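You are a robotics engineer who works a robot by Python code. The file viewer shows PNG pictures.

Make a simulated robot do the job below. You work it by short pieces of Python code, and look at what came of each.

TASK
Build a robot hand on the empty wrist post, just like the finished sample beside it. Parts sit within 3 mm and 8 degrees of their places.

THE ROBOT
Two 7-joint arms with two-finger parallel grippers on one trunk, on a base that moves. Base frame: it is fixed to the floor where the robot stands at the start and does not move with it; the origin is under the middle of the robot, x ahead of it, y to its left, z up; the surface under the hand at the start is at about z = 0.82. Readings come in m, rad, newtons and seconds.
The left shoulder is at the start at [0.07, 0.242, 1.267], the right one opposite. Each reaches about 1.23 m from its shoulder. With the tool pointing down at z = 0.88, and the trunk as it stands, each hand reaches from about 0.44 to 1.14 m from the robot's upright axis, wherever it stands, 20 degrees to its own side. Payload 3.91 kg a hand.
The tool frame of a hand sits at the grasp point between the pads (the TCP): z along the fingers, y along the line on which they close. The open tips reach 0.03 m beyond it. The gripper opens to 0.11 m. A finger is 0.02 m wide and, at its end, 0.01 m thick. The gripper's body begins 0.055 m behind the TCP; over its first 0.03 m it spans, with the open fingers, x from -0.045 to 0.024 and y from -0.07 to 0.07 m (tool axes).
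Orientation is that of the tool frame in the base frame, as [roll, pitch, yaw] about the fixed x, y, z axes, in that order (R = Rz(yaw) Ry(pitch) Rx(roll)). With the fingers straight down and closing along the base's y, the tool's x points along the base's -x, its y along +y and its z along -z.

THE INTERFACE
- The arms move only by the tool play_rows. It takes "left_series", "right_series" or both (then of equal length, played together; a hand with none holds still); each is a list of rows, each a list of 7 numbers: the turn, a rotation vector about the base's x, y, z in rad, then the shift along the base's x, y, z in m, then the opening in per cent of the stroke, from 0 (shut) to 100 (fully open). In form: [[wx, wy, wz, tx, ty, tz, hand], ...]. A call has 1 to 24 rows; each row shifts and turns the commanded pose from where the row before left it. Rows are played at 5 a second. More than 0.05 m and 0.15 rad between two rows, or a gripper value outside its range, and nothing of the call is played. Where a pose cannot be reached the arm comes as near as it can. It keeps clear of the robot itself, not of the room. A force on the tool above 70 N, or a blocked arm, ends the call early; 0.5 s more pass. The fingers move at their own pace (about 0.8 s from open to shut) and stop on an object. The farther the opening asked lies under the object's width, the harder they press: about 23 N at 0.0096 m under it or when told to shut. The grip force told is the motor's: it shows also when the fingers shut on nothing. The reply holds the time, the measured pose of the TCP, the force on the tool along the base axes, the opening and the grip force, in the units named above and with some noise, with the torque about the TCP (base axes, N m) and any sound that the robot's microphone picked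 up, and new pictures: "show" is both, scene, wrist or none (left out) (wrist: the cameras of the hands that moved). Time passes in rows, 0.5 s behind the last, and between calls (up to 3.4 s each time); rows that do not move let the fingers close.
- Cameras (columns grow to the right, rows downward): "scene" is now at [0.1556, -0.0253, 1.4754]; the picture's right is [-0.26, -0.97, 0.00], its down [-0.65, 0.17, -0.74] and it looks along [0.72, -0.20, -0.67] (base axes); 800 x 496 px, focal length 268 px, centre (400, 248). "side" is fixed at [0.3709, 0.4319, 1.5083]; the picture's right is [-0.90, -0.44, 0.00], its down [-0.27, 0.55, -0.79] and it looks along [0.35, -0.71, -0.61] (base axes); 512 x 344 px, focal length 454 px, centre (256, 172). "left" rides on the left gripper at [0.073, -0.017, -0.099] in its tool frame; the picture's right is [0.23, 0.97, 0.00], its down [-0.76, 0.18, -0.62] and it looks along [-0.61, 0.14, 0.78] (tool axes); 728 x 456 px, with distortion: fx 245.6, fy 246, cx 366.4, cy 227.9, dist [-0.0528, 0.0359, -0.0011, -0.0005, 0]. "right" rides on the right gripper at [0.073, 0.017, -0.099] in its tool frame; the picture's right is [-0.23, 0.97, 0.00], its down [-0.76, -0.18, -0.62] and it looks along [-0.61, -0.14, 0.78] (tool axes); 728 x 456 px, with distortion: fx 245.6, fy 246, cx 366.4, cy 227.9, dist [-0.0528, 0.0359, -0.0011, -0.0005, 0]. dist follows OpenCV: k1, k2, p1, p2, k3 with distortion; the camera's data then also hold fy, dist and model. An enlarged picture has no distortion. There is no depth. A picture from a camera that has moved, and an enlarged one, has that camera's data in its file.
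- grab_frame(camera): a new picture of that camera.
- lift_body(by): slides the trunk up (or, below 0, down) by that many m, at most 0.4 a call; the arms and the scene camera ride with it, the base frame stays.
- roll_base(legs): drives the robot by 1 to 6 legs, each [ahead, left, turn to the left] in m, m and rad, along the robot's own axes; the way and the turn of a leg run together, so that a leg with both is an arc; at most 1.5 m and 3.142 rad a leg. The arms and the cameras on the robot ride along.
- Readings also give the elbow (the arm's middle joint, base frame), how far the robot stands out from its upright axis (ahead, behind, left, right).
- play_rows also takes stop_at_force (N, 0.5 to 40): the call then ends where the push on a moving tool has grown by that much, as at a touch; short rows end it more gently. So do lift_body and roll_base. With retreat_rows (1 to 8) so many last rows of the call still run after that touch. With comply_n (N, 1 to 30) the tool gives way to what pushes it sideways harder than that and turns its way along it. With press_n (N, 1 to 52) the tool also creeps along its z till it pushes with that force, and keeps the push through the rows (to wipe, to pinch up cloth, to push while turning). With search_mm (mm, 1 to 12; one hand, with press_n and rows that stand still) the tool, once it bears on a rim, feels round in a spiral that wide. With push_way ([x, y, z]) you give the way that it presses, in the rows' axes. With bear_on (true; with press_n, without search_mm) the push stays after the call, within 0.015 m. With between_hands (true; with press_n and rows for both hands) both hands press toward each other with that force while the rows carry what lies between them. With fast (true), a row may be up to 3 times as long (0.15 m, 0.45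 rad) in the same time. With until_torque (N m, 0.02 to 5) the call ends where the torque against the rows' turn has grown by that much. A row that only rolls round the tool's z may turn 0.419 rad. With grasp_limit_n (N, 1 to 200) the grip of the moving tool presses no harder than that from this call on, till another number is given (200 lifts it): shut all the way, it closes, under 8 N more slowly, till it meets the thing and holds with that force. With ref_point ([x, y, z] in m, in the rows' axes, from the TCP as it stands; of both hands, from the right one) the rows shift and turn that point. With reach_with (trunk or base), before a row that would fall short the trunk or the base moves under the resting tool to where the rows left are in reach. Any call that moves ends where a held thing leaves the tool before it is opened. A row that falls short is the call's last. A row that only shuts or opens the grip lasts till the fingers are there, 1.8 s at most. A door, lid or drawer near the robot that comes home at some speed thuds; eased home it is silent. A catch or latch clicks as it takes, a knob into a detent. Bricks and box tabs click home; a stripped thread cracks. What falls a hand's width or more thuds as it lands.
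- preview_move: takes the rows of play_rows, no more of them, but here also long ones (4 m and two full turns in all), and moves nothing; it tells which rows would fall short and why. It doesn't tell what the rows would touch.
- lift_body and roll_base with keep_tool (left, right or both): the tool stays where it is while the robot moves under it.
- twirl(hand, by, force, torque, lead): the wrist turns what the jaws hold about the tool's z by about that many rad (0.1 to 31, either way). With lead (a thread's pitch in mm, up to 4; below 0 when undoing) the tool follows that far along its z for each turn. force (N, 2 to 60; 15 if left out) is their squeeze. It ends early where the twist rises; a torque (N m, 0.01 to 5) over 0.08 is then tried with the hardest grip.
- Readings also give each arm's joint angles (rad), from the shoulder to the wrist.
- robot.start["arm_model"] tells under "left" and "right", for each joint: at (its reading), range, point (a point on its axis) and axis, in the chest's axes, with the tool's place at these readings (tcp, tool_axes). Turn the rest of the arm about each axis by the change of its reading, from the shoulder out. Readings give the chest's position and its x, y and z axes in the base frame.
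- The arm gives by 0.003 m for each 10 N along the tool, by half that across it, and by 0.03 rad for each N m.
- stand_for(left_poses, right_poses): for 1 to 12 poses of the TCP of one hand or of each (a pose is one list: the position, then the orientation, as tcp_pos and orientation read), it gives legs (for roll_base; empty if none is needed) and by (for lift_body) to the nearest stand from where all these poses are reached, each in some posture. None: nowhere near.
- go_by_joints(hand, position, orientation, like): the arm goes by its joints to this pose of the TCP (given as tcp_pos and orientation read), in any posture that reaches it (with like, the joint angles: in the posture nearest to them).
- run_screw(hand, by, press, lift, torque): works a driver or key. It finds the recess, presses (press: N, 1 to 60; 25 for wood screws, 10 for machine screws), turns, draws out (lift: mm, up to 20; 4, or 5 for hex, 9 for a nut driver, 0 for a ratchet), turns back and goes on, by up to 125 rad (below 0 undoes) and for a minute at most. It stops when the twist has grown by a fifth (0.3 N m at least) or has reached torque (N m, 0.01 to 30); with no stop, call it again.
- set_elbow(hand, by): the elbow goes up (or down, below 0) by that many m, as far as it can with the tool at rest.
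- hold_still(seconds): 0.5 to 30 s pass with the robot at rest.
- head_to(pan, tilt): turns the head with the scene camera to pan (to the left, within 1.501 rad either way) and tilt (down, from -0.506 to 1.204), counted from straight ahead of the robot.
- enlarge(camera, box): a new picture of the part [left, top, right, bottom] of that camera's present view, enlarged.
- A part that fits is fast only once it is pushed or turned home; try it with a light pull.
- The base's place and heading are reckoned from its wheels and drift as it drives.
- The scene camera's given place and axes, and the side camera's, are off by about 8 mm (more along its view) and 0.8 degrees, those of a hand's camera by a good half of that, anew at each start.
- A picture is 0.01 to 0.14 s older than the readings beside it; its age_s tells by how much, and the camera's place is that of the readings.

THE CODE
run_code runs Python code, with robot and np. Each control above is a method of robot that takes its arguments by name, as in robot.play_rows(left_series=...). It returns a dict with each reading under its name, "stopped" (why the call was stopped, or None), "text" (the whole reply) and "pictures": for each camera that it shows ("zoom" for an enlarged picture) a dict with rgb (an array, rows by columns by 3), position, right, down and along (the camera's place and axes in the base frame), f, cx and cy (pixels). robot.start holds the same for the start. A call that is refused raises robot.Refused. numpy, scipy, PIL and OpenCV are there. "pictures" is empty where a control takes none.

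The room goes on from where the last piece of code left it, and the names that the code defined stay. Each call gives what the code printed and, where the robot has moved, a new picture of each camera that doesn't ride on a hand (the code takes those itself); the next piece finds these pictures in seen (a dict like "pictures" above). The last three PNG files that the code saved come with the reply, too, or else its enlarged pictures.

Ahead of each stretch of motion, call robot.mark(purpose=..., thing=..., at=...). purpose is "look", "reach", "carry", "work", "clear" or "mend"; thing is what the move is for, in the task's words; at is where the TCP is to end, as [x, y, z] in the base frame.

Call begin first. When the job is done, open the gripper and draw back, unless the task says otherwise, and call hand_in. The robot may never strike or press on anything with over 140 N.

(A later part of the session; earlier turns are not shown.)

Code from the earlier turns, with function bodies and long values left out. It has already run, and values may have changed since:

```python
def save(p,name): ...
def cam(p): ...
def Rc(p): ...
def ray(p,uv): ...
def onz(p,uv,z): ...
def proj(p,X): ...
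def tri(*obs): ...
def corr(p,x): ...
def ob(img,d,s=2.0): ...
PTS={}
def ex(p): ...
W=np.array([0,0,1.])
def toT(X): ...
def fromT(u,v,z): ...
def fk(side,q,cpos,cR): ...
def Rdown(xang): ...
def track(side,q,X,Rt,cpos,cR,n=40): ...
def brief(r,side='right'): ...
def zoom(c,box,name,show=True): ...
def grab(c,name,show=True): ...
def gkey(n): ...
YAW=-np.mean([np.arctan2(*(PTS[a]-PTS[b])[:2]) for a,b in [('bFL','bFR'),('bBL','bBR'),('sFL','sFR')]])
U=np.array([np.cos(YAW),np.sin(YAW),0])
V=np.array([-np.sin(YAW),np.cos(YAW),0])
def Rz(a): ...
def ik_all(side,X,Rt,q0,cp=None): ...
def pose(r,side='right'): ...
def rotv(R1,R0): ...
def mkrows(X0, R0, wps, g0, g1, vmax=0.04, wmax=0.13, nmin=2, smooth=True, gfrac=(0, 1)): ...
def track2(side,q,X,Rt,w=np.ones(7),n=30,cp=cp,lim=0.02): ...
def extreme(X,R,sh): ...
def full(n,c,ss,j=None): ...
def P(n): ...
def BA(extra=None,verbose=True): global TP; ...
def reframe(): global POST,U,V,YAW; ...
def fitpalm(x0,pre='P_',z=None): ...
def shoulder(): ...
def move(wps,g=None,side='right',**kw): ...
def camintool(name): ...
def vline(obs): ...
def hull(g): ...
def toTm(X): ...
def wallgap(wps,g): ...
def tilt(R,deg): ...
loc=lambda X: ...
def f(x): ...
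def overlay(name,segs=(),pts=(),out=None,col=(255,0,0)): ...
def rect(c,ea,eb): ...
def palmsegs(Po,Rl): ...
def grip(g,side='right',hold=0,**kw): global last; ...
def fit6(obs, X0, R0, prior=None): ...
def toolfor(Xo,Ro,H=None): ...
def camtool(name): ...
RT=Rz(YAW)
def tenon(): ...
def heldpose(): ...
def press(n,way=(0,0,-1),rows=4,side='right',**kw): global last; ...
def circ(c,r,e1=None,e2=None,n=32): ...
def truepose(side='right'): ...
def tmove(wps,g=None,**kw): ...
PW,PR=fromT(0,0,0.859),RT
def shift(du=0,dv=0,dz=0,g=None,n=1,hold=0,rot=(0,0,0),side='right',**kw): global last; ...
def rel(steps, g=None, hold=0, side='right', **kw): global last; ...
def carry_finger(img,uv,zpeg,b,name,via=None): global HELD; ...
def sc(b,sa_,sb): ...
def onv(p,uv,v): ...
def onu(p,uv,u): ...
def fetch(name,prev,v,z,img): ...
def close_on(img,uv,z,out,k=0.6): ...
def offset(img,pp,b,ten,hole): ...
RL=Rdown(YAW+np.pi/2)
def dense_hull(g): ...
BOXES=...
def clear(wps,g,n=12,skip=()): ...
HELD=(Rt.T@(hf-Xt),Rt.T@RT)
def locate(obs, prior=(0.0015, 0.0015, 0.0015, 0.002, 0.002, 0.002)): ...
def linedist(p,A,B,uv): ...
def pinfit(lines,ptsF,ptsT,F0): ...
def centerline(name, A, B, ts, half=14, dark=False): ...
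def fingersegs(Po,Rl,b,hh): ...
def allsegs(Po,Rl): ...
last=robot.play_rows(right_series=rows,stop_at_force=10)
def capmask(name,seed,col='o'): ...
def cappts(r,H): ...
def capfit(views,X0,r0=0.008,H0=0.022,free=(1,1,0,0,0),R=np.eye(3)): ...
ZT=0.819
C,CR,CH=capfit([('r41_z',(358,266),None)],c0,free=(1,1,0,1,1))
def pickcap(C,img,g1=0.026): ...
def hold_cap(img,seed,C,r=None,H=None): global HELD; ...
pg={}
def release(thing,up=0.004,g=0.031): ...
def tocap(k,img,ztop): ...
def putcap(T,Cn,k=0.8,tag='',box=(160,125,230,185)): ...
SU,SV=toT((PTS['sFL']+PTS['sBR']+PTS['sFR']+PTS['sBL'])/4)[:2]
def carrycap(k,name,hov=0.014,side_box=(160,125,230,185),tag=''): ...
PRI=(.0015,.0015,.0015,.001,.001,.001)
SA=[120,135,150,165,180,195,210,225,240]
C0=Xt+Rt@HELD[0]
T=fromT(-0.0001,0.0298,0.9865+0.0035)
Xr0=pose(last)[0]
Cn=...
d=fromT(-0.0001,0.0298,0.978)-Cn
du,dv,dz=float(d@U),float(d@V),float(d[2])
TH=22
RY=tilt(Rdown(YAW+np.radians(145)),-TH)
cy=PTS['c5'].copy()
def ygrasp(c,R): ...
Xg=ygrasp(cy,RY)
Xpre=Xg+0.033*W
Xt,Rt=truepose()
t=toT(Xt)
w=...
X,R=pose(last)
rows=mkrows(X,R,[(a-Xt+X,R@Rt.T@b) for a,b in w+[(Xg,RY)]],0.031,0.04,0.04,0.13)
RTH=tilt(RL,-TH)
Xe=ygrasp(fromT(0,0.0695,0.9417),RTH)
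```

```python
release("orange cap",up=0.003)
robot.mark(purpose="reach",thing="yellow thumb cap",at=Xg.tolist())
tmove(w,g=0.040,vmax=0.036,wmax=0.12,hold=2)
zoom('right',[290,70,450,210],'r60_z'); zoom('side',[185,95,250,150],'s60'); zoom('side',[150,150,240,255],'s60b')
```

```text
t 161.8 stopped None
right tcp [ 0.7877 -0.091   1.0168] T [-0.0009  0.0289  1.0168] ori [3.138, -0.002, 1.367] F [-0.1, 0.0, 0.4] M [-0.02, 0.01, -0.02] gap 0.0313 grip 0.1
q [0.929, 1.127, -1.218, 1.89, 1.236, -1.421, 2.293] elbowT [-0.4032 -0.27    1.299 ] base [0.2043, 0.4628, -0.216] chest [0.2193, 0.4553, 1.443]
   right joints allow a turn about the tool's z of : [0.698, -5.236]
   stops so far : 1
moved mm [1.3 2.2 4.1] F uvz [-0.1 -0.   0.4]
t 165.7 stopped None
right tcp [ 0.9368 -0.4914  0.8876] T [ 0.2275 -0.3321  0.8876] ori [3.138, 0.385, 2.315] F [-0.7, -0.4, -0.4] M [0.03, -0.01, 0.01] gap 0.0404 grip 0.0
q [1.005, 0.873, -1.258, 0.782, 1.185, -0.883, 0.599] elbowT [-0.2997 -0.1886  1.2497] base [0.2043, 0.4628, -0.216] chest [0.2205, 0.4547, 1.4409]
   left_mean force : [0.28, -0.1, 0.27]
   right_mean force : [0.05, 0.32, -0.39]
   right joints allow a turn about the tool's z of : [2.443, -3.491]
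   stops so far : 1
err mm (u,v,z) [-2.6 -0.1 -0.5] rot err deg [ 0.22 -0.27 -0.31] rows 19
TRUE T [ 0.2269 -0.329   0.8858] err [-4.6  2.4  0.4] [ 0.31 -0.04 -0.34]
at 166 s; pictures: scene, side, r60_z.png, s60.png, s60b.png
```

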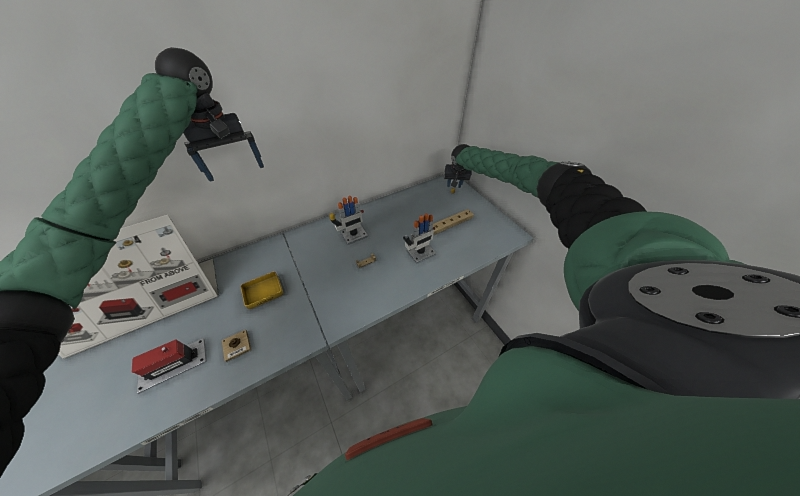

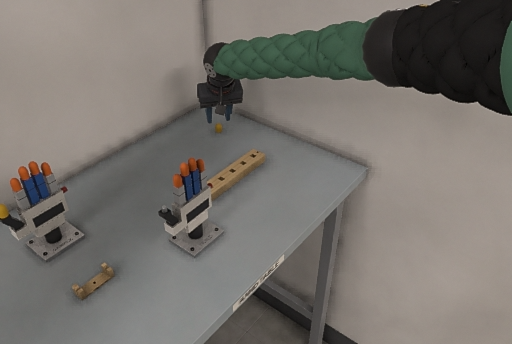

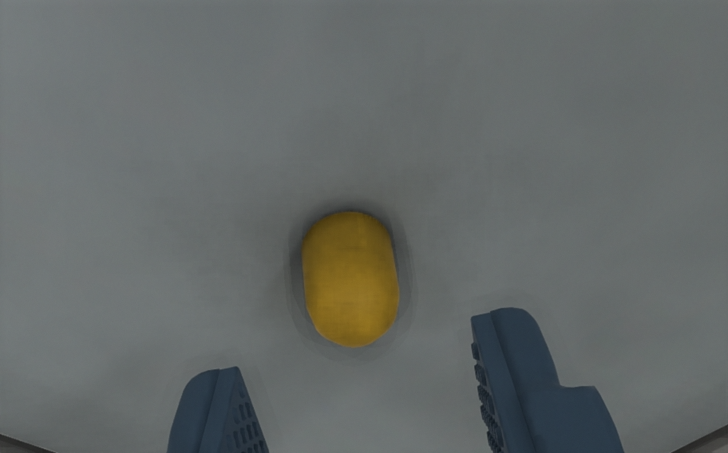

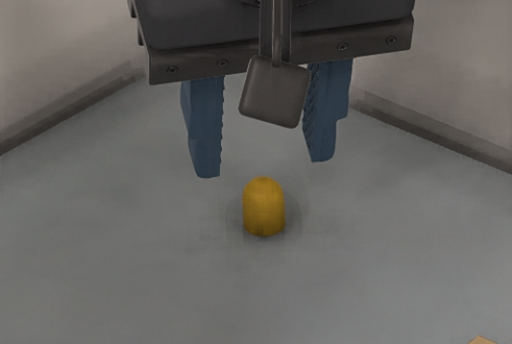

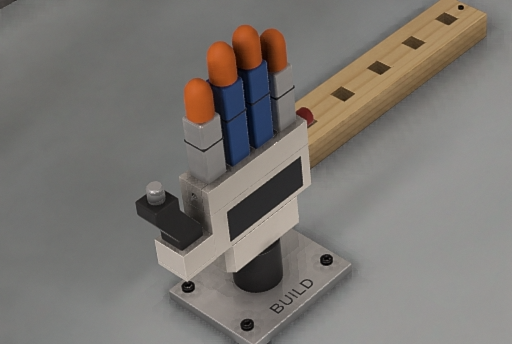

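```python
C,YR,YH=capfit([('r60_z',(350,278),None)],cy,0.009,0.023,free=(1,1,0,1,1))
capfit([('r60_z',(350,278),None),('s60',(264,207),None)],cy,0.009,0.023,free=(1,1,1,1,1))
Xt,Rt=truepose(); Xg=ygrasp(C,RY)+0.0005*W; d=Xg-Xt; du,dv,dz=float(d@U),float(d@V),float(d[2]); print(du,dv,dz)
r=rel([(du*.75,dv*.75,dz*.2),(0,0,dz*.33),(0,0,dz*.3),(0,0,dz*.17)],g=0.032,hold=2)
Xt,Rt=truepose(); print('err',toT(Xt)-toT(Xg),'low corner',toT(Xt+Rt@np.array([.0095,0,.029])))
zoom('right',[300,130,440,240],'r61_z'); zoom('side',[185,95,250,150],'s61')
```

```text
cap [ 0.2384 -0.3374  0.819 ] r 9.38 H 23.95 rms px 0.28
cap [ 0.2385 -0.3374  0.819 ] r 9.38 H 23.99 rms px 1.52
0.004585081255986478 -0.003585780308336361 -0.03289354868550465
t 167.3 stopped None
right tcp [ 0.9413 -0.4949  0.8553] T [ 0.2327 -0.3346  0.8553] ori [-3.137, 0.383, 2.32] F [0.0, 0.2, 0.8] M [-0.02, 0.02, 0.03] gap 0.032 grip 0.0
q [0.988, 0.808, -1.243, 0.66, 1.199, -0.845, 0.532] elbowT [-0.2837 -0.1654  1.2321] base [0.2043, 0.4628, -0.216] chest [0.2209, 0.4548, 1.4409]
   left_mean force : [-0.11, 0.14, 0.0]
   right_mean force : [-0.19, 0.16, -0.25]
   right joints allow a turn about the tool's z of : [2.618, -3.491]
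   stops so far : 1
moved mm [  5.1  -2.5 -32.3] F uvz [-0.   0.2  0.8]
err [-0.0005 -0.0015 -0.0003] low corner [ 0.2325 -0.3353  0.8221]
at 167 s; pictures: scene, side, r61_z.png, s61.png
```

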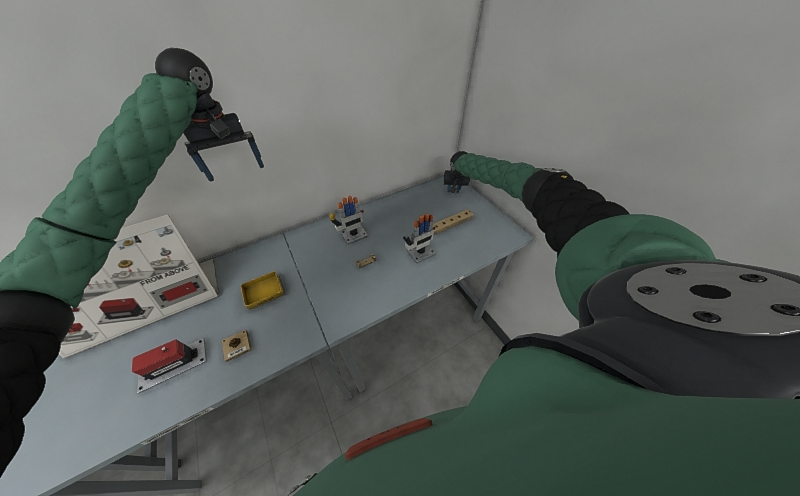

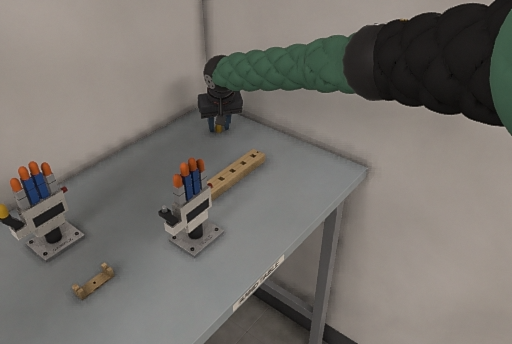

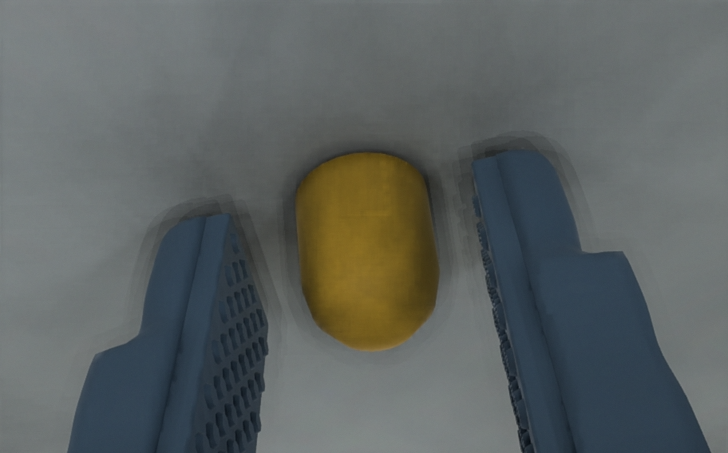

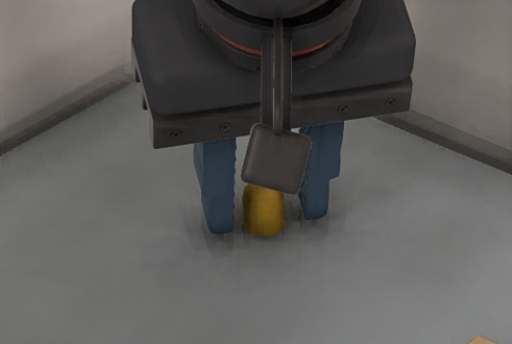

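```python
grip(0.0,hold=1); zoom('right',[300,130,440,240],'r62_z')
assert 0.016<last['right_finger_gap']<0.020
C=hold_cap('r62_z',(362,255),C,YR,YH)
R2=Rz(np.radians(-55))@RT
w=[toolfor(C+0.04*W-0.008*U,RT),toolfor(fromT(0.14,-0.19,0.94),Rz(np.radians(-30))@RT),toolfor(fromT(0.095,-0.06,0.972),R2),toolfor(fromT(0.09,0.07,0.975),R2),toolfor(fromT(0.045,0.088,0.975),R2),toolfor(fromT(0.003,0.078,0.974),R2),toolfor(fromT(0,0.070,0.965),R2)]
cl=clear([truepose()]+w,0.018); print(cl)
assert min(cl[k] for k in('f_b','f_gl','f_gr','sample','palm'))>12
robot.mark(purpose="carry",thing="yellow cap onto the thumb",at=toolfor(fromT(0,0.0695,0.942),R2)[0].tolist())
tmove(w,vmax=0.033,wmax=0.11,hold=2)
zoom('right',[300,110,440,240],'r63_z'); zoom('side',[135,170,205,235],'s63'); zoom('right',[270,20,470,220],'r63_w')
```

```text
t 168.3 stopped None
right tcp [ 0.9398 -0.4975  0.8554] T [ 0.2317 -0.3375  0.8554] ori [-3.139, 0.387, 2.32] F [1.2, -1.1, 0.7] M [0.0, -0.01, -0.03] gap 0.0176 grip 22.4
q [0.986, 0.808, -1.241, 0.661, 1.197, -0.84, 0.532] elbowT [-0.2852 -0.1612  1.2318] base [0.2043, 0.4628, -0.216] chest [0.2207, 0.4549, 1.4409]
   left_mean force : [-0.23, 0.0, 0.26]
   right_mean force : [-0.24, -0.17, 0.57]
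   right joints allow a turn about the tool's z of : [2.618, -3.491]
   stops so far : 1
cap [ 0.2389 -0.3391  0.819 ] r 9.38 H 23.95 rms px 0.79
held [ 0.0046 -0.0001  0.0354]
{'palm': 38, 'thumb': 18, 'f_gl': 21, 'f_b': 41, 'f_gr': 53, 'sample': 69, 'rack': 74, 'plate': 143, 'table': 4, 'wall': 66, 'back': 107}
t 173.8 stopped None
right tcp [ 0.8002 -0.043   1.0007] T [0.0014 0.0785 1.0007] ori [-3.137, 0.388, 1.362] F [-0.5, 0.1, 0.4] M [0.02, 0.03, -0.01] gap 0.0176 grip 23.2
q [0.93, 0.951, -1.269, 1.906, 0.909, -1.777, 2.468] elbowT [-0.3431 -0.2145  1.2499] base [0.2043, 0.4628, -0.216] chest [0.219, 0.4569, 1.4454]
   left_mean force : [0.21, 0.04, 0.05]
   right_mean force : [0.22, -0.02, 0.04]
   right joints allow a turn about the tool's z of : [0.698, -5.585]
   stops so far : 1
err mm (u,v,z) [ 1.   3.1 -0.7] rot err deg [0.01 0.16 0.07] rows 22
TRUE T [0.0012 0.0795 0.9989] err [ 1.   0.4 -0.6] [-0.12  0.06 -0.1 ]
at 174 s; pictures: scene, side, r63_z.png, s63.png, r63_w.png
```

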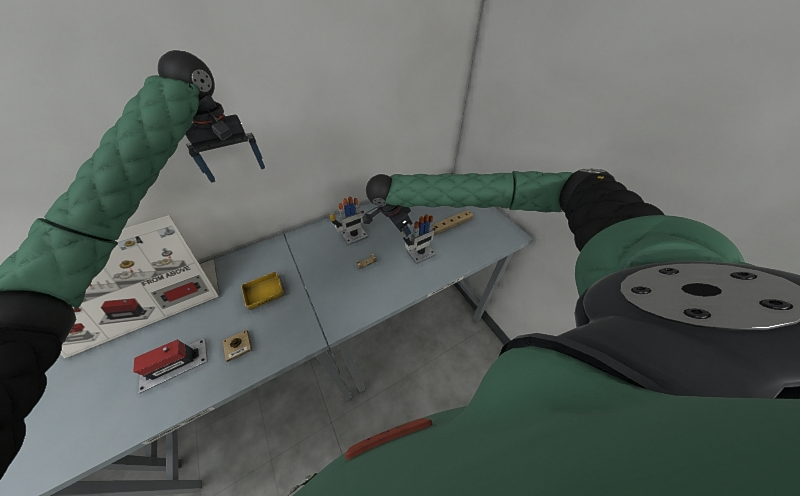

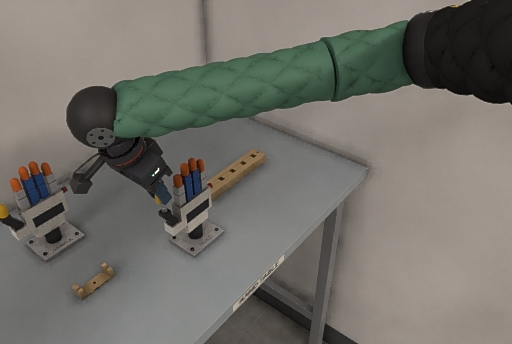

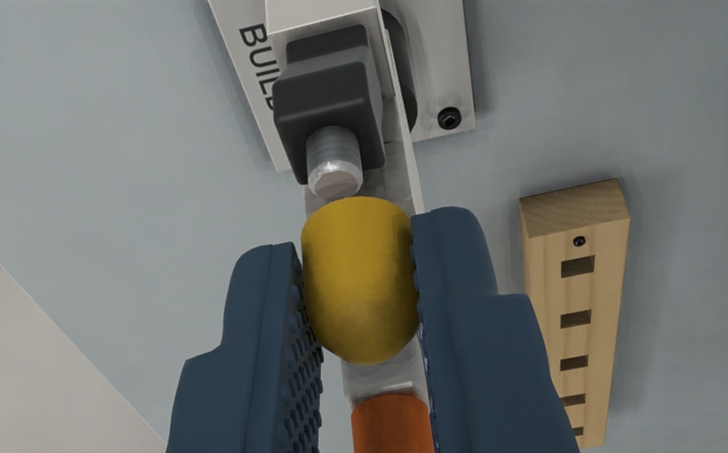

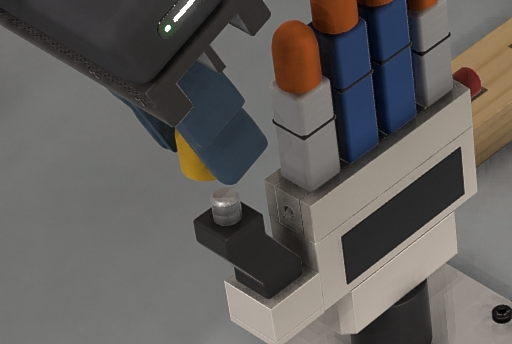

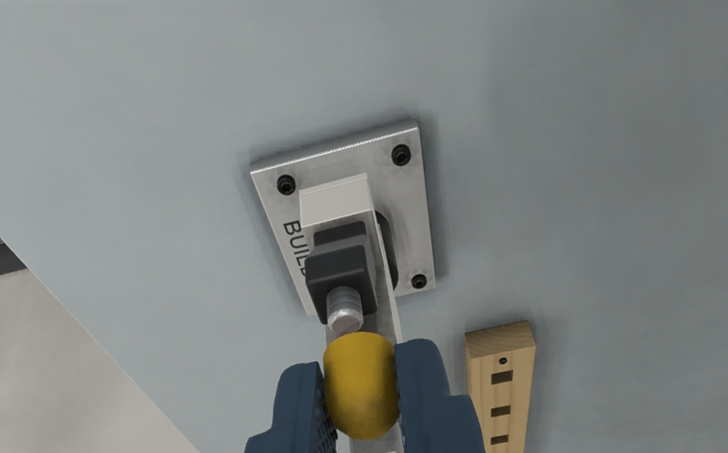

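```python
locate([('r63_w',PTS['bBL'],(401,156),1),('r63_w',PTS['bFL'],(286,186),1),('r63_z',PTS['bBR'],(450,120),1.5),('r63_z',PTS['rs'],(579,242),1.5),('r63_w',PTS['bpBL'],(418,126),1.5),('r63_w',PTS['bpFL'],(251,173),1.5)],prior=PRI)
X,e=tri((P('r63_z'),(336,184)),(P('s63'),(226,195))); print('peg',toT(X),e,toT(onz(P('r63_z'),(336,184),0.9507))); pg['th']=X
Xt,Rt=truepose(); C0=Xt+Rt@HELD[0]; print('expected',toT(C0))
Cn,_,_=capfit([('r63_z',(360,275),list(range(60,121,15))+list(range(180,300,10))),('s63',(188,165),[90,105,120,135,150,165,180])],C0,YR,YH,free=(1,1,1,0,0))
T=X+0.0035*W; d=T-Cn; du,dv,dz=float(d@U),float(d@V),float(d[2]); print(du,dv,dz)
Xr0=pose(last)[0]
if np.hypot(du,dv)<0.005:
    r=rel([(du*.6,dv*.6,dz*.5),(0,0,dz*.5)],hold=2)
    zoom('right',[300,110,440,240],'r64_z'); zoom('side',[135,170,205,235],'s64')
    print('by reading',toT(Cn+pose(last)[0]-Xr0))
```

```text
cam fix [ 1.   -0.63 -0.22  0.13  0.14  0.05] res [ 0.7  0.3  0.1  0.2 -0.  -0.3  0.4 -0.2 -0.8  0.6 -0.5 -0.9  0.7 -0.4 -0.1  0.1  0.1  0.1]
peg [-0.0007  0.0686  0.9499] [0.4, 0.4] [-0.0006  0.07    0.9507]
expected [0.0009 0.0704 0.9645]
cap [0.0023 0.0715 0.9646] r 9.38 H 23.95 rms px 0.74
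-0.00297732307066477 -0.0028333810109695467 -0.011272711238936695
t 174.7 stopped None
right tcp [ 0.7965 -0.0441  0.9894] T [-0.002   0.0766  0.9894] ori [-3.137, 0.388, 1.362] F [0.1, -0.1, 0.4] M [-0.04, 0.0, -0.01] gap 0.0176 grip 23.0
q [0.916, 0.951, -1.274, 1.901, 0.897, -1.763, 2.47] elbowT [-0.3445 -0.2168  1.2447] base [0.2043, 0.4628, -0.216] chest [0.219, 0.4568, 1.4454]
   left_mean force : [0.24, -0.05, 0.32]
   right_mean force : [0.06, 0.26, 0.02]
   right joints allow a turn about the tool's z of : [0.873, -5.585]
   stops so far : 1
moved mm [ -3.4  -1.8 -11.3] F uvz [ 0.1 -0.1  0.4]
by reading [-0.0011  0.0696  0.9533]
at 175 s; pictures: scene, side, r64_z.png, s64.png
```

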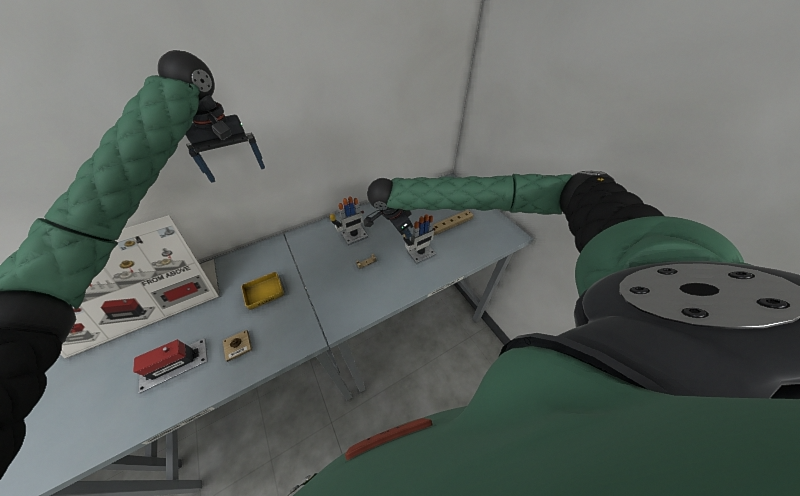

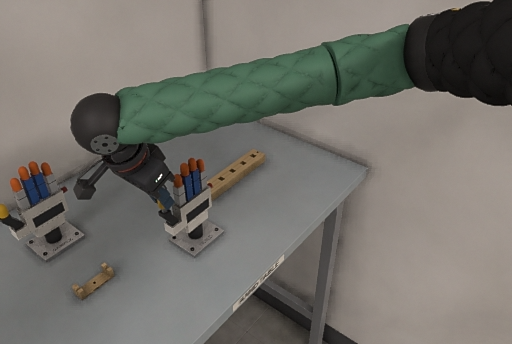

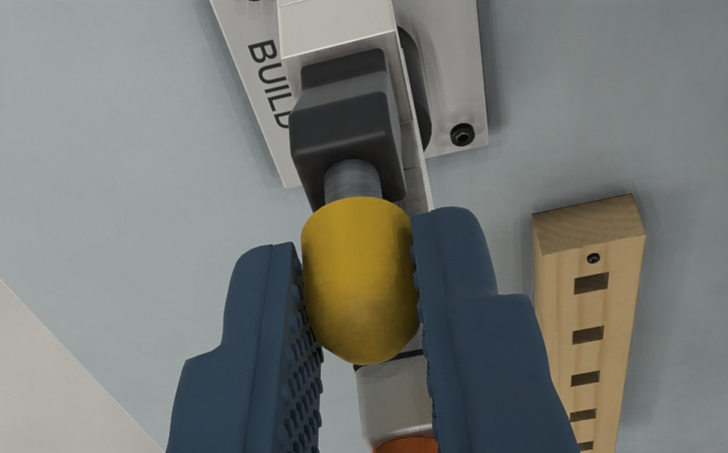

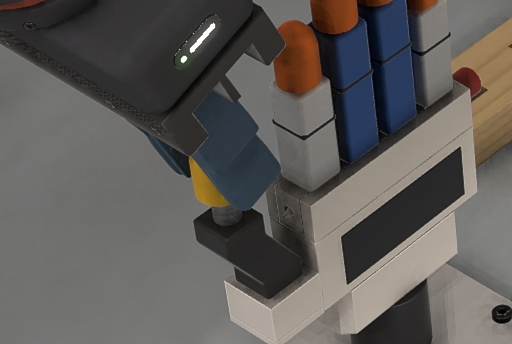

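```python
locate([('r64_z',PTS['bBR'],(462,136),1.5),('r64_z',PTS['rs'],(593,259),1.5),('r64_z',PTS['bpBR'],(488,146),2.5),('r64_z',PTS['bpFR'],(285,188),2.5)],prior=PRI)
Cn,_,_=capfit([('r64_z',(360,275),list(range(60,121,15))+list(range(180,300,10))),('s64',(203,192),[90,105,120,135,150,165,180])],fromT(0,0.069,0.953),YR,YH,free=(1,1,1,0,0))
print('peg base edge',toT(onz(P('r64_z'),(349,159),0.9417)), 'earlier',toT(onz(P('r63_z'),(331,126),0.9417)))
d=fromT(-0.0005,0.069,0.9415)-Cn; du,dv,dz=float(d@U),float(d@V),float(d[2]); print(du,dv,dz)
if np.hypot(du,dv)<0.002:
    r=rel([(du*.6,dv*.6,-0.001)]+[(0,0,(dz-0.003)/4)]*4,stop_at_force=7)
    zoom('right',[300,110,440,240],'r65_z'); zoom('side',[135,170,205,235],'s65')
```

```text
cam fix [ 0.2  -0.96 -0.46  0.14  0.04 -0.04] res [ 0.3  0.5 -0.   0.2 -0.4 -2.  -0.   0.5  0.1 -0.6 -0.3  0.1  0.  -0. ]
cap [-0.0007  0.0702  0.9539] r 9.38 H 23.95 rms px 1.4
peg base edge [0.0001 0.0755 0.9417] earlier [0.0003 0.075  0.9417]
0.00018807162558378437 -0.0011790998755421243 -0.01242730339591569
t 176.2 stopped None
right tcp [ 0.7994 -0.0435  0.9748] T [0.0007 0.0778 0.9748] ori [-3.139, 0.388, 1.362] F [-0.2, 3.2, 5.5] M [0.02, 0.02, -0.01] gap 0.0176 grip 23.1
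q [0.915, 0.946, -1.293, 1.881, 0.888, -1.737, 2.471] elbowT [-0.3447 -0.2148  1.2411] base [0.2043, 0.4628, -0.216] chest [0.2181, 0.4581, 1.4453]
   right joints allow a turn about the tool's z of : [0.873, -5.585]
   stops so far : 1
moved mm [  2.7   1.2 -14.6] F uvz [-0.9  3.1  5.5]
at 176 s; pictures: scene, side, r65_z.png, s65.png
```

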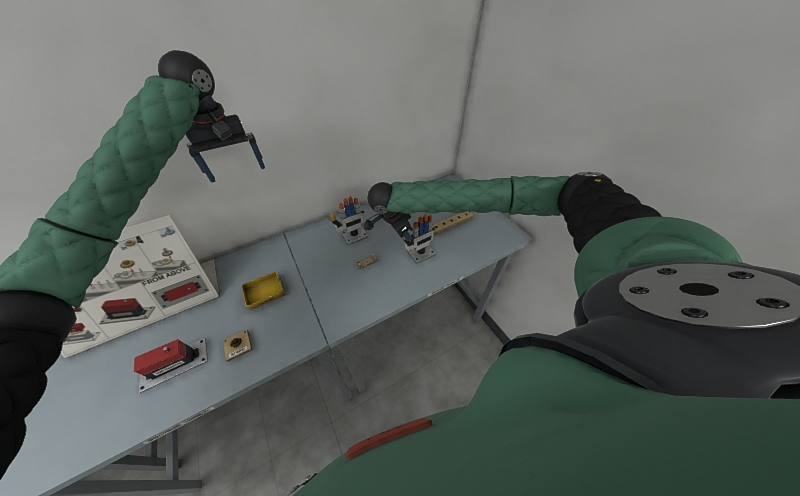

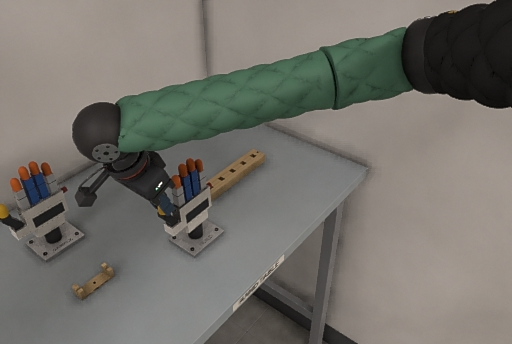

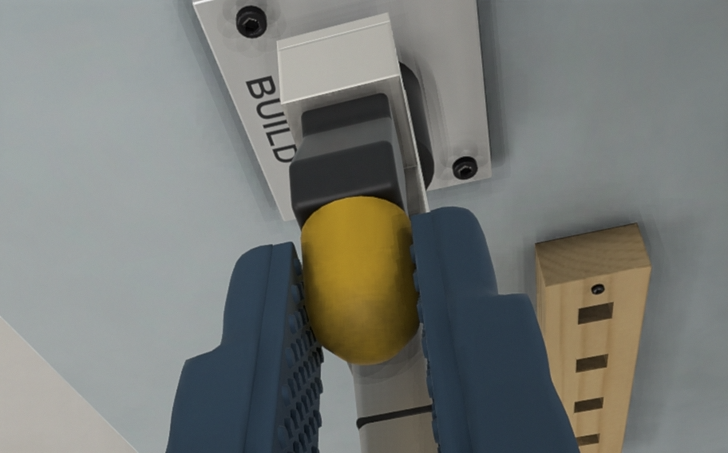

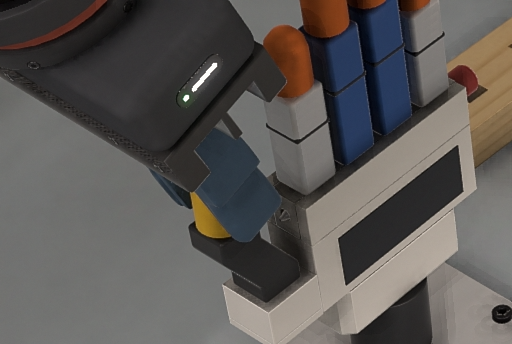

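```python
robot.mark(purpose="work",thing="press the yellow cap home",at=(pose(last)[0]-0.002*W).tolist())
r=rel([(0,0.0003,-0.001)]*3,stop_at_force=6)
zoom('right',[300,110,440,240],'r66_z'); zoom('side',[135,170,205,235],'s66')
```

```text
t 177.1 stopped None
right tcp [ 0.7977 -0.0428  0.9747] T [-0.0011  0.0782  0.9747] ori [-3.139, 0.39, 1.36] F [-0.8, 4.6, 9.8] M [-0.01, 0.11, -0.03] gap 0.0176 grip 22.6
q [0.913, 0.942, -1.293, 1.88, 0.887, -1.738, 2.473] elbowT [-0.3432 -0.212   1.238 ] base [0.2043, 0.4628, -0.216] chest [0.2177, 0.4582, 1.4453]
   right joints allow a turn about the tool's z of : [0.873, -5.585]
   heard : snap
   stops so far : 1
moved mm [-1.8  0.3 -0.1] F uvz [-1.7  4.3  9.8]
at 177 s; pictures: scene, side, r66_z.png, s66.png
```

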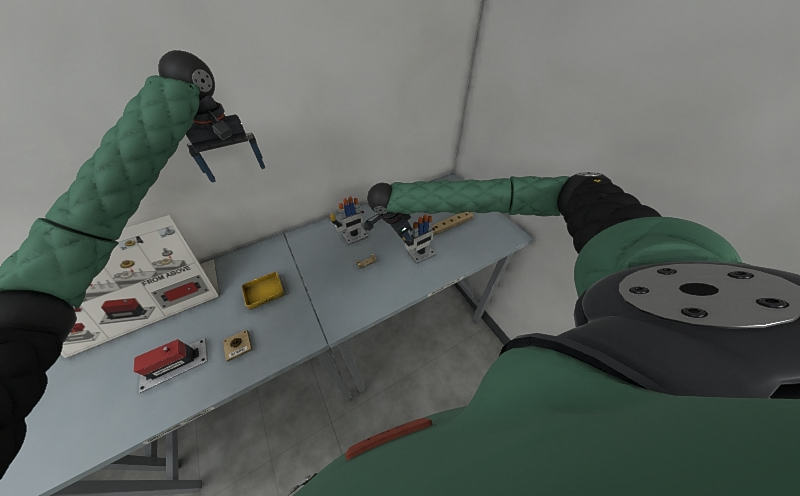

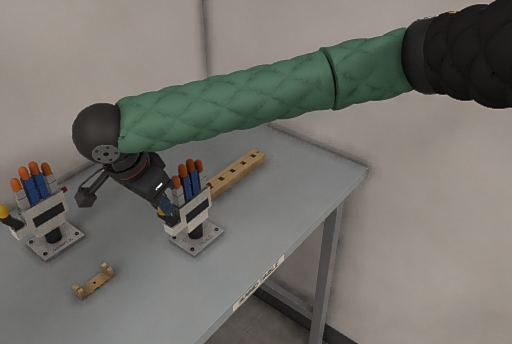

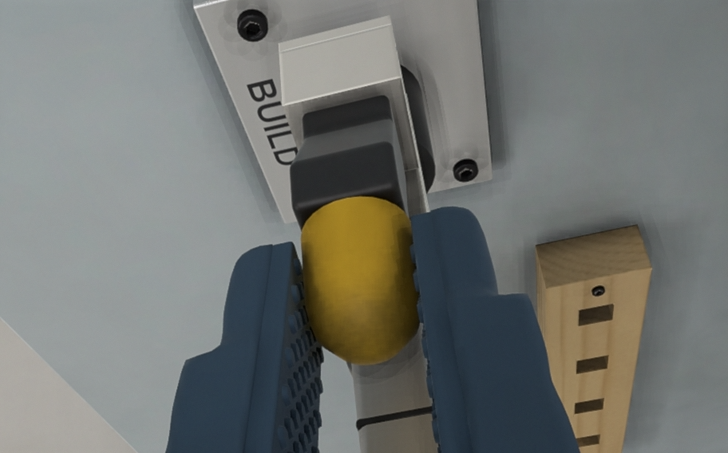

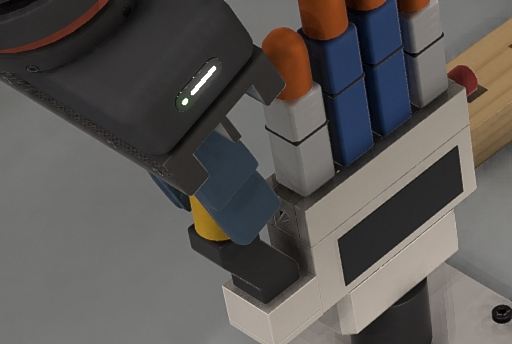

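```python
robot.mark(purpose="clear",thing="yellow cap",at=(pose(last)[0]+0.09*W+0.05*V).tolist())
r=rel([(0,0.0004,0.002),(0,0.0004,0.002)],hold=2); print(r['right_mean force'])
zoom('side',[160,150,240,235],'s67',False); overlay('s67',allsegs(PW,PR))
```

```text
t 178.0 stopped None
right tcp [ 0.7973 -0.0429  0.9764] T [-0.0014  0.078   0.9764] ori [-3.137, 0.388, 1.36] F [-0.9, 1.1, 2.4] M [-0.07, 0.05, -0.03] gap 0.0176 grip 23.0
q [0.913, 0.944, -1.29, 1.881, 0.888, -1.742, 2.471] elbowT [-0.3432 -0.212   1.238 ] base [0.2043, 0.4628, -0.216] chest [0.2195, 0.4567, 1.4438]
   left_mean force : [0.22, -0.42, -0.19]
   right_mean force : [-0.31, 1.73, 3.38]
   right joints allow a turn about the tool's z of : [0.873, -5.585]
   stops so far : 1
moved mm [-0.4 -0.2  1.7] F uvz [-1.1  0.9  2.4]
[-0.31, 1.73, 3.38]
at 178 s; pictures: scene, side, s67.png
```

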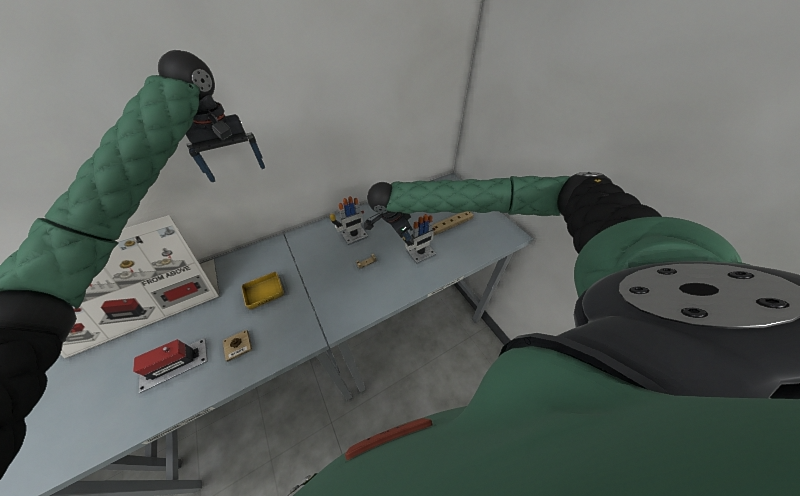

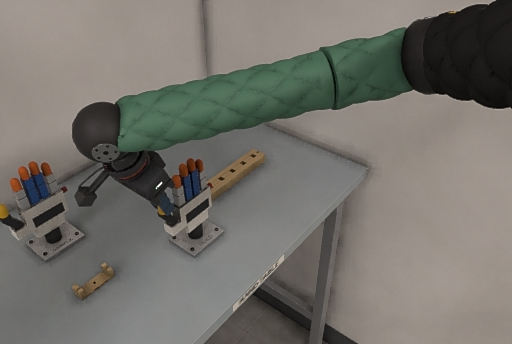

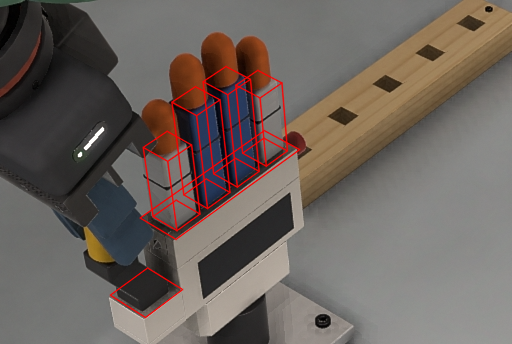

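```python
rel([(0,0.0005,0.002)],g=0.036,hold=1)
Xt,Rt=truepose()
w=[(Xt-0.045*Rt[:,2],Rt),(fromT(-0.02,0.15,1.12),tilt(RL,-10))]
print(clear([(Xt,Rt)]+w,0.036),clear(w,0.11))
robot.mark(purpose="clear",thing="finished hand",at=w[-1][0].tolist())
tmove(w,g=0.11,vmax=0.03,gfrac=(0.3,1),hold=2)
zoom('side',[140,150,240,258],'f_side'); zoom('scene',[325,190,450,268],'f_scene'); grab('right','f_r')
```

```text
t 178.9 stopped None
right tcp [ 0.7967 -0.0437  0.9758] T [-0.0019  0.0771  0.9758] ori [-3.137, 0.388, 1.362] F [-0.2, -0.3, 0.2] M [0.02, 0.0, -0.01] gap 0.0357 grip 0.1
q [0.913, 0.946, -1.29, 1.885, 0.888, -1.744, 2.473] elbowT [-0.344  -0.2127  1.2446] base [0.2043, 0.4628, -0.216] chest [0.2198, 0.4562, 1.4439]
   right joints allow a turn about the tool's z of : [0.873, -5.585]
   stops so far : 1
moved mm [-0.4 -0.9 -0.6] F uvz [-0.1 -0.3  0.2]
{'palm': 16, 'thumb': 8, 'f_gl': 23, 'f_b': 42, 'f_gr': 82, 'sample': 150, 'rack': 190, 'plate': 118, 'table': 125, 'wall': 505, 'back': 316} {'palm': 73, 'thumb': 58, 'f_gl': 60, 'f_b': 74, 'f_gr': 108, 'sample': 137, 'rack': 228, 'plate': 164, 'table': 166, 'wall': 522, 'back': 301}
t 180.8 stopped None
right tcp [0.7926 0.032  1.1236] T [-0.0215  0.1503  1.1236] ori [3.138, 0.174, 1.364] F [-0.3, -0.8, 0.5] M [0.01, 0.01, -0.01] gap 0.1097 grip 0.1
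q [0.995, 0.951, -1.131, 2.068, 1.155, -1.826, 2.564] elbowT [-0.3321 -0.2171  1.2721] base [0.2043, 0.4628, -0.216] chest [0.2213, 0.4568, 1.4442]
   left_mean force : [-0.15, -0.09, 0.26]
   right_mean force : [0.06, -0.32, 0.03]
   right joints allow a turn about the tool's z of : [0.524, -5.585]
   stops so far : 1
err mm (u,v,z) [-0.4  2.3  2.2] rot err deg [-0.03 -0.27 -0.01] rows 9
TRUE T [-0.0209  0.1525  1.1217] err [-0.9  2.5  1.7] [ 0.01 -0.28  0.05]
at 181 s; pictures: scene, side, f_side.png, f_scene.png, f_r.png
```

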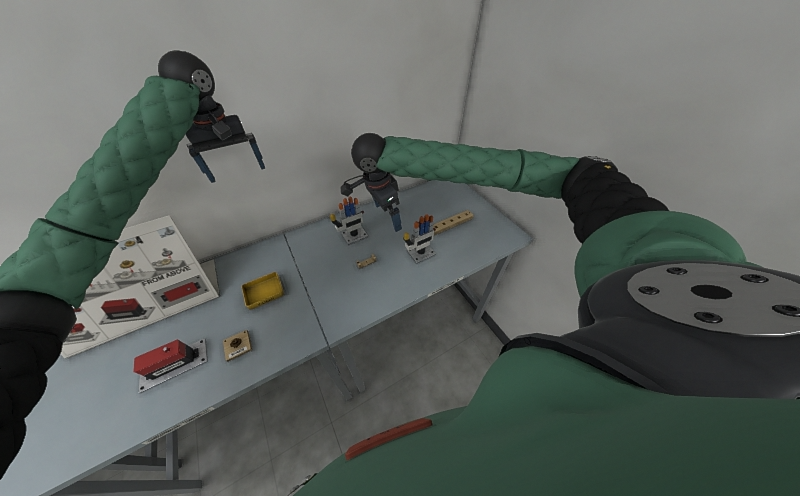

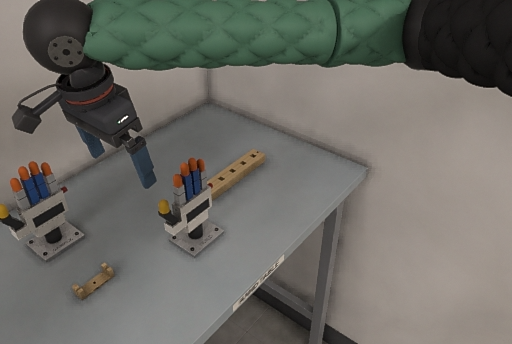

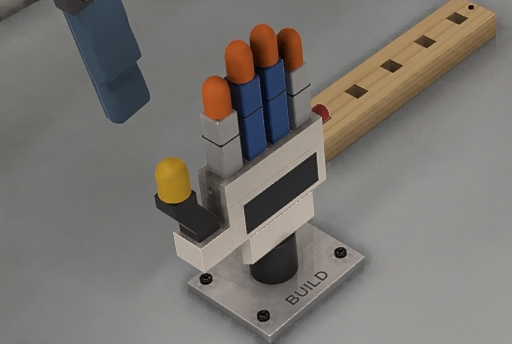

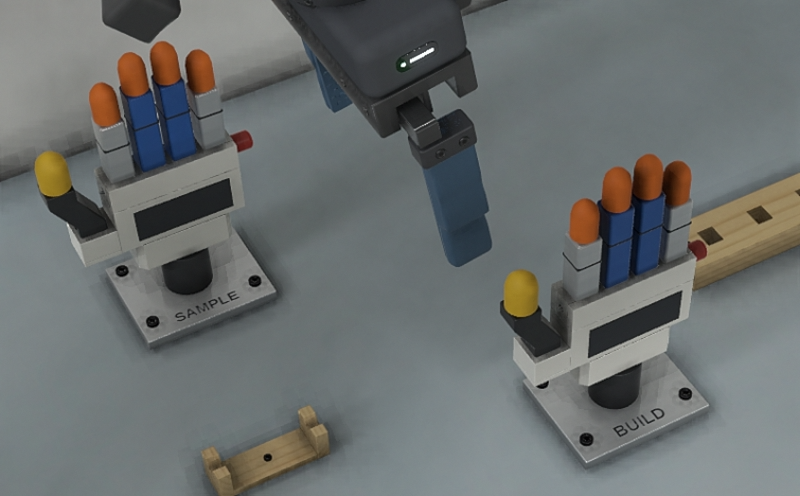

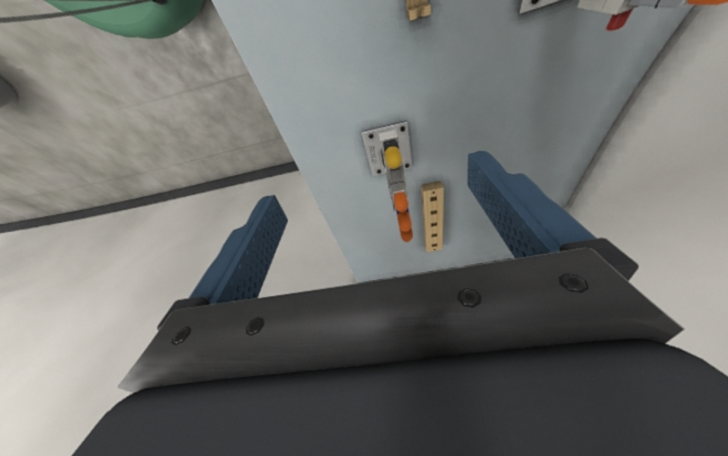

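```python
zoom('side',[150,152,226,232],'f1',False); zoom('right',[350,110,460,250],'f2',False); zoom('scene',[395,208,445,250],'f3',False); zoom('scene',[322,192,372,232],'f4',False); zoom('scene',[322,192,372,232],'f5',False)
TOP=[225,240,255,270,285,300,315]
print('SAMPLE yellow'); S0_=fromT(SU,SV+0.0695,0.942)
Ys,_,_=capfit([('a4',(112,305),None),('c2_sample',(229,236),None),('f4',proj(P('f4'),S0_+0.012*W)[0],None)],S0_,YR,YH,free=(0,1,1,0,0)); print(toT(Ys)-[SU,SV,0])
print('BUILD yellow'); B0=fromT(0,0.0695,0.942)
locate([('f2',PTS[k],proj(P('f2'),PTS[k])[0],3) for k in('bBL','bFL')],prior=PRI)
Yb,_,_=capfit([(n,proj(P(n),B0+0.012*W)[0],None) for n in('f1','f2','f3')],B0,YR,YH,free=(1,1,1,0,0))
def circsegs(c,r,H):
    return circ(c,r)+[(c,c+H*W)]
segs=palmsegs(PW,PR)[:8]+circ(fromT(0,-0.042-0.0127,0.9238),0.006,U,W)
from scipy.spatial import ConvexHull
def outline(name,c,r,H):
    Q=c+cappts(r,H); hh=ConvexHull(proj(P(name),Q)); return [(Q[a],Q[b]) for a,b in hh.simplices]
for n in('f1','f2','f3'):
    s_=list(segs)
    for b,z in[(.03,.978),(.01,.992),(-.01,.992),(-.03,.978)]: s_+=outline(n,fromT(0,b,z),CR,CH)
    s_+=outline(n,fromT(0,toT(Ys)[1]-SV,Ys[2]),YR,YH)
    overlay(n,s_,col=(0,255,0))
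```

```text
SAMPLE yellow
cap [0.2197 0.2594 0.9414] r 9.38 H 23.95 rms px 1.86
[-0.      0.069   0.9414]
BUILD yellow
cam fix [0. 0. 0. 0. 0. 0.] res [0. 0. 0. 0. 0. 0. 0. 0. 0. 0.]
cap [-0.0005  0.0683  0.9408] r 9.38 H 23.95 rms px 1.56
at 181 s; pictures: f1.png, f2.png, f3.png
```

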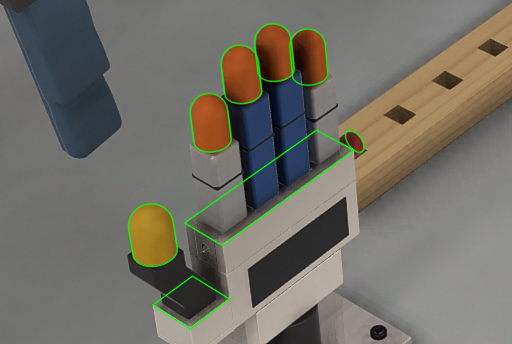

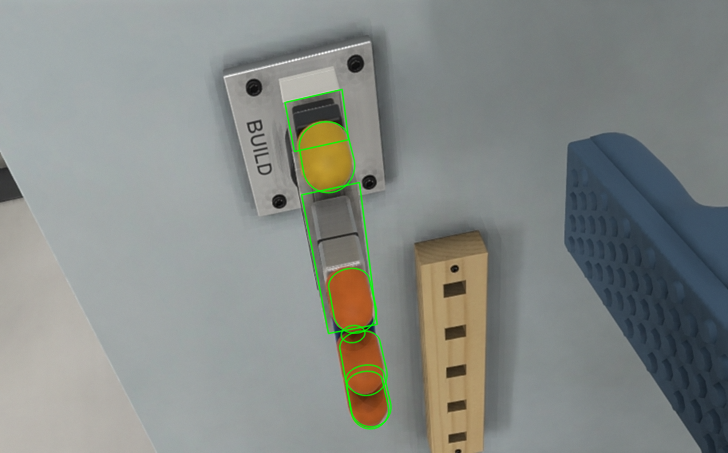

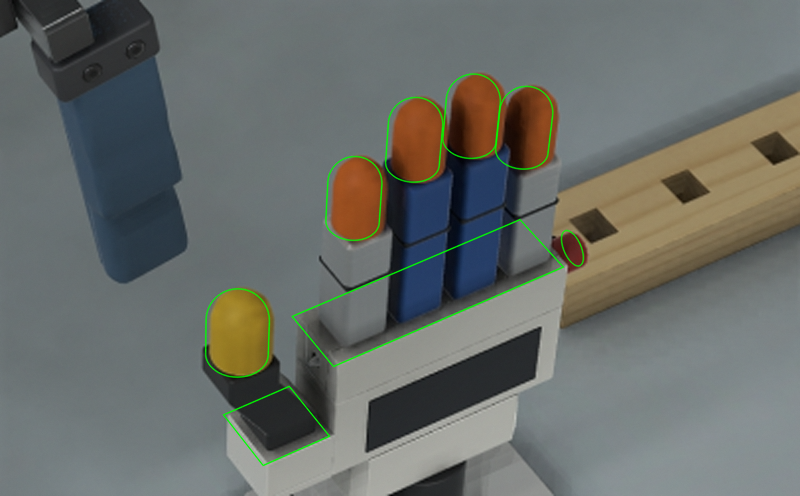

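Request:
hand_in()

```text
Handed in.
```

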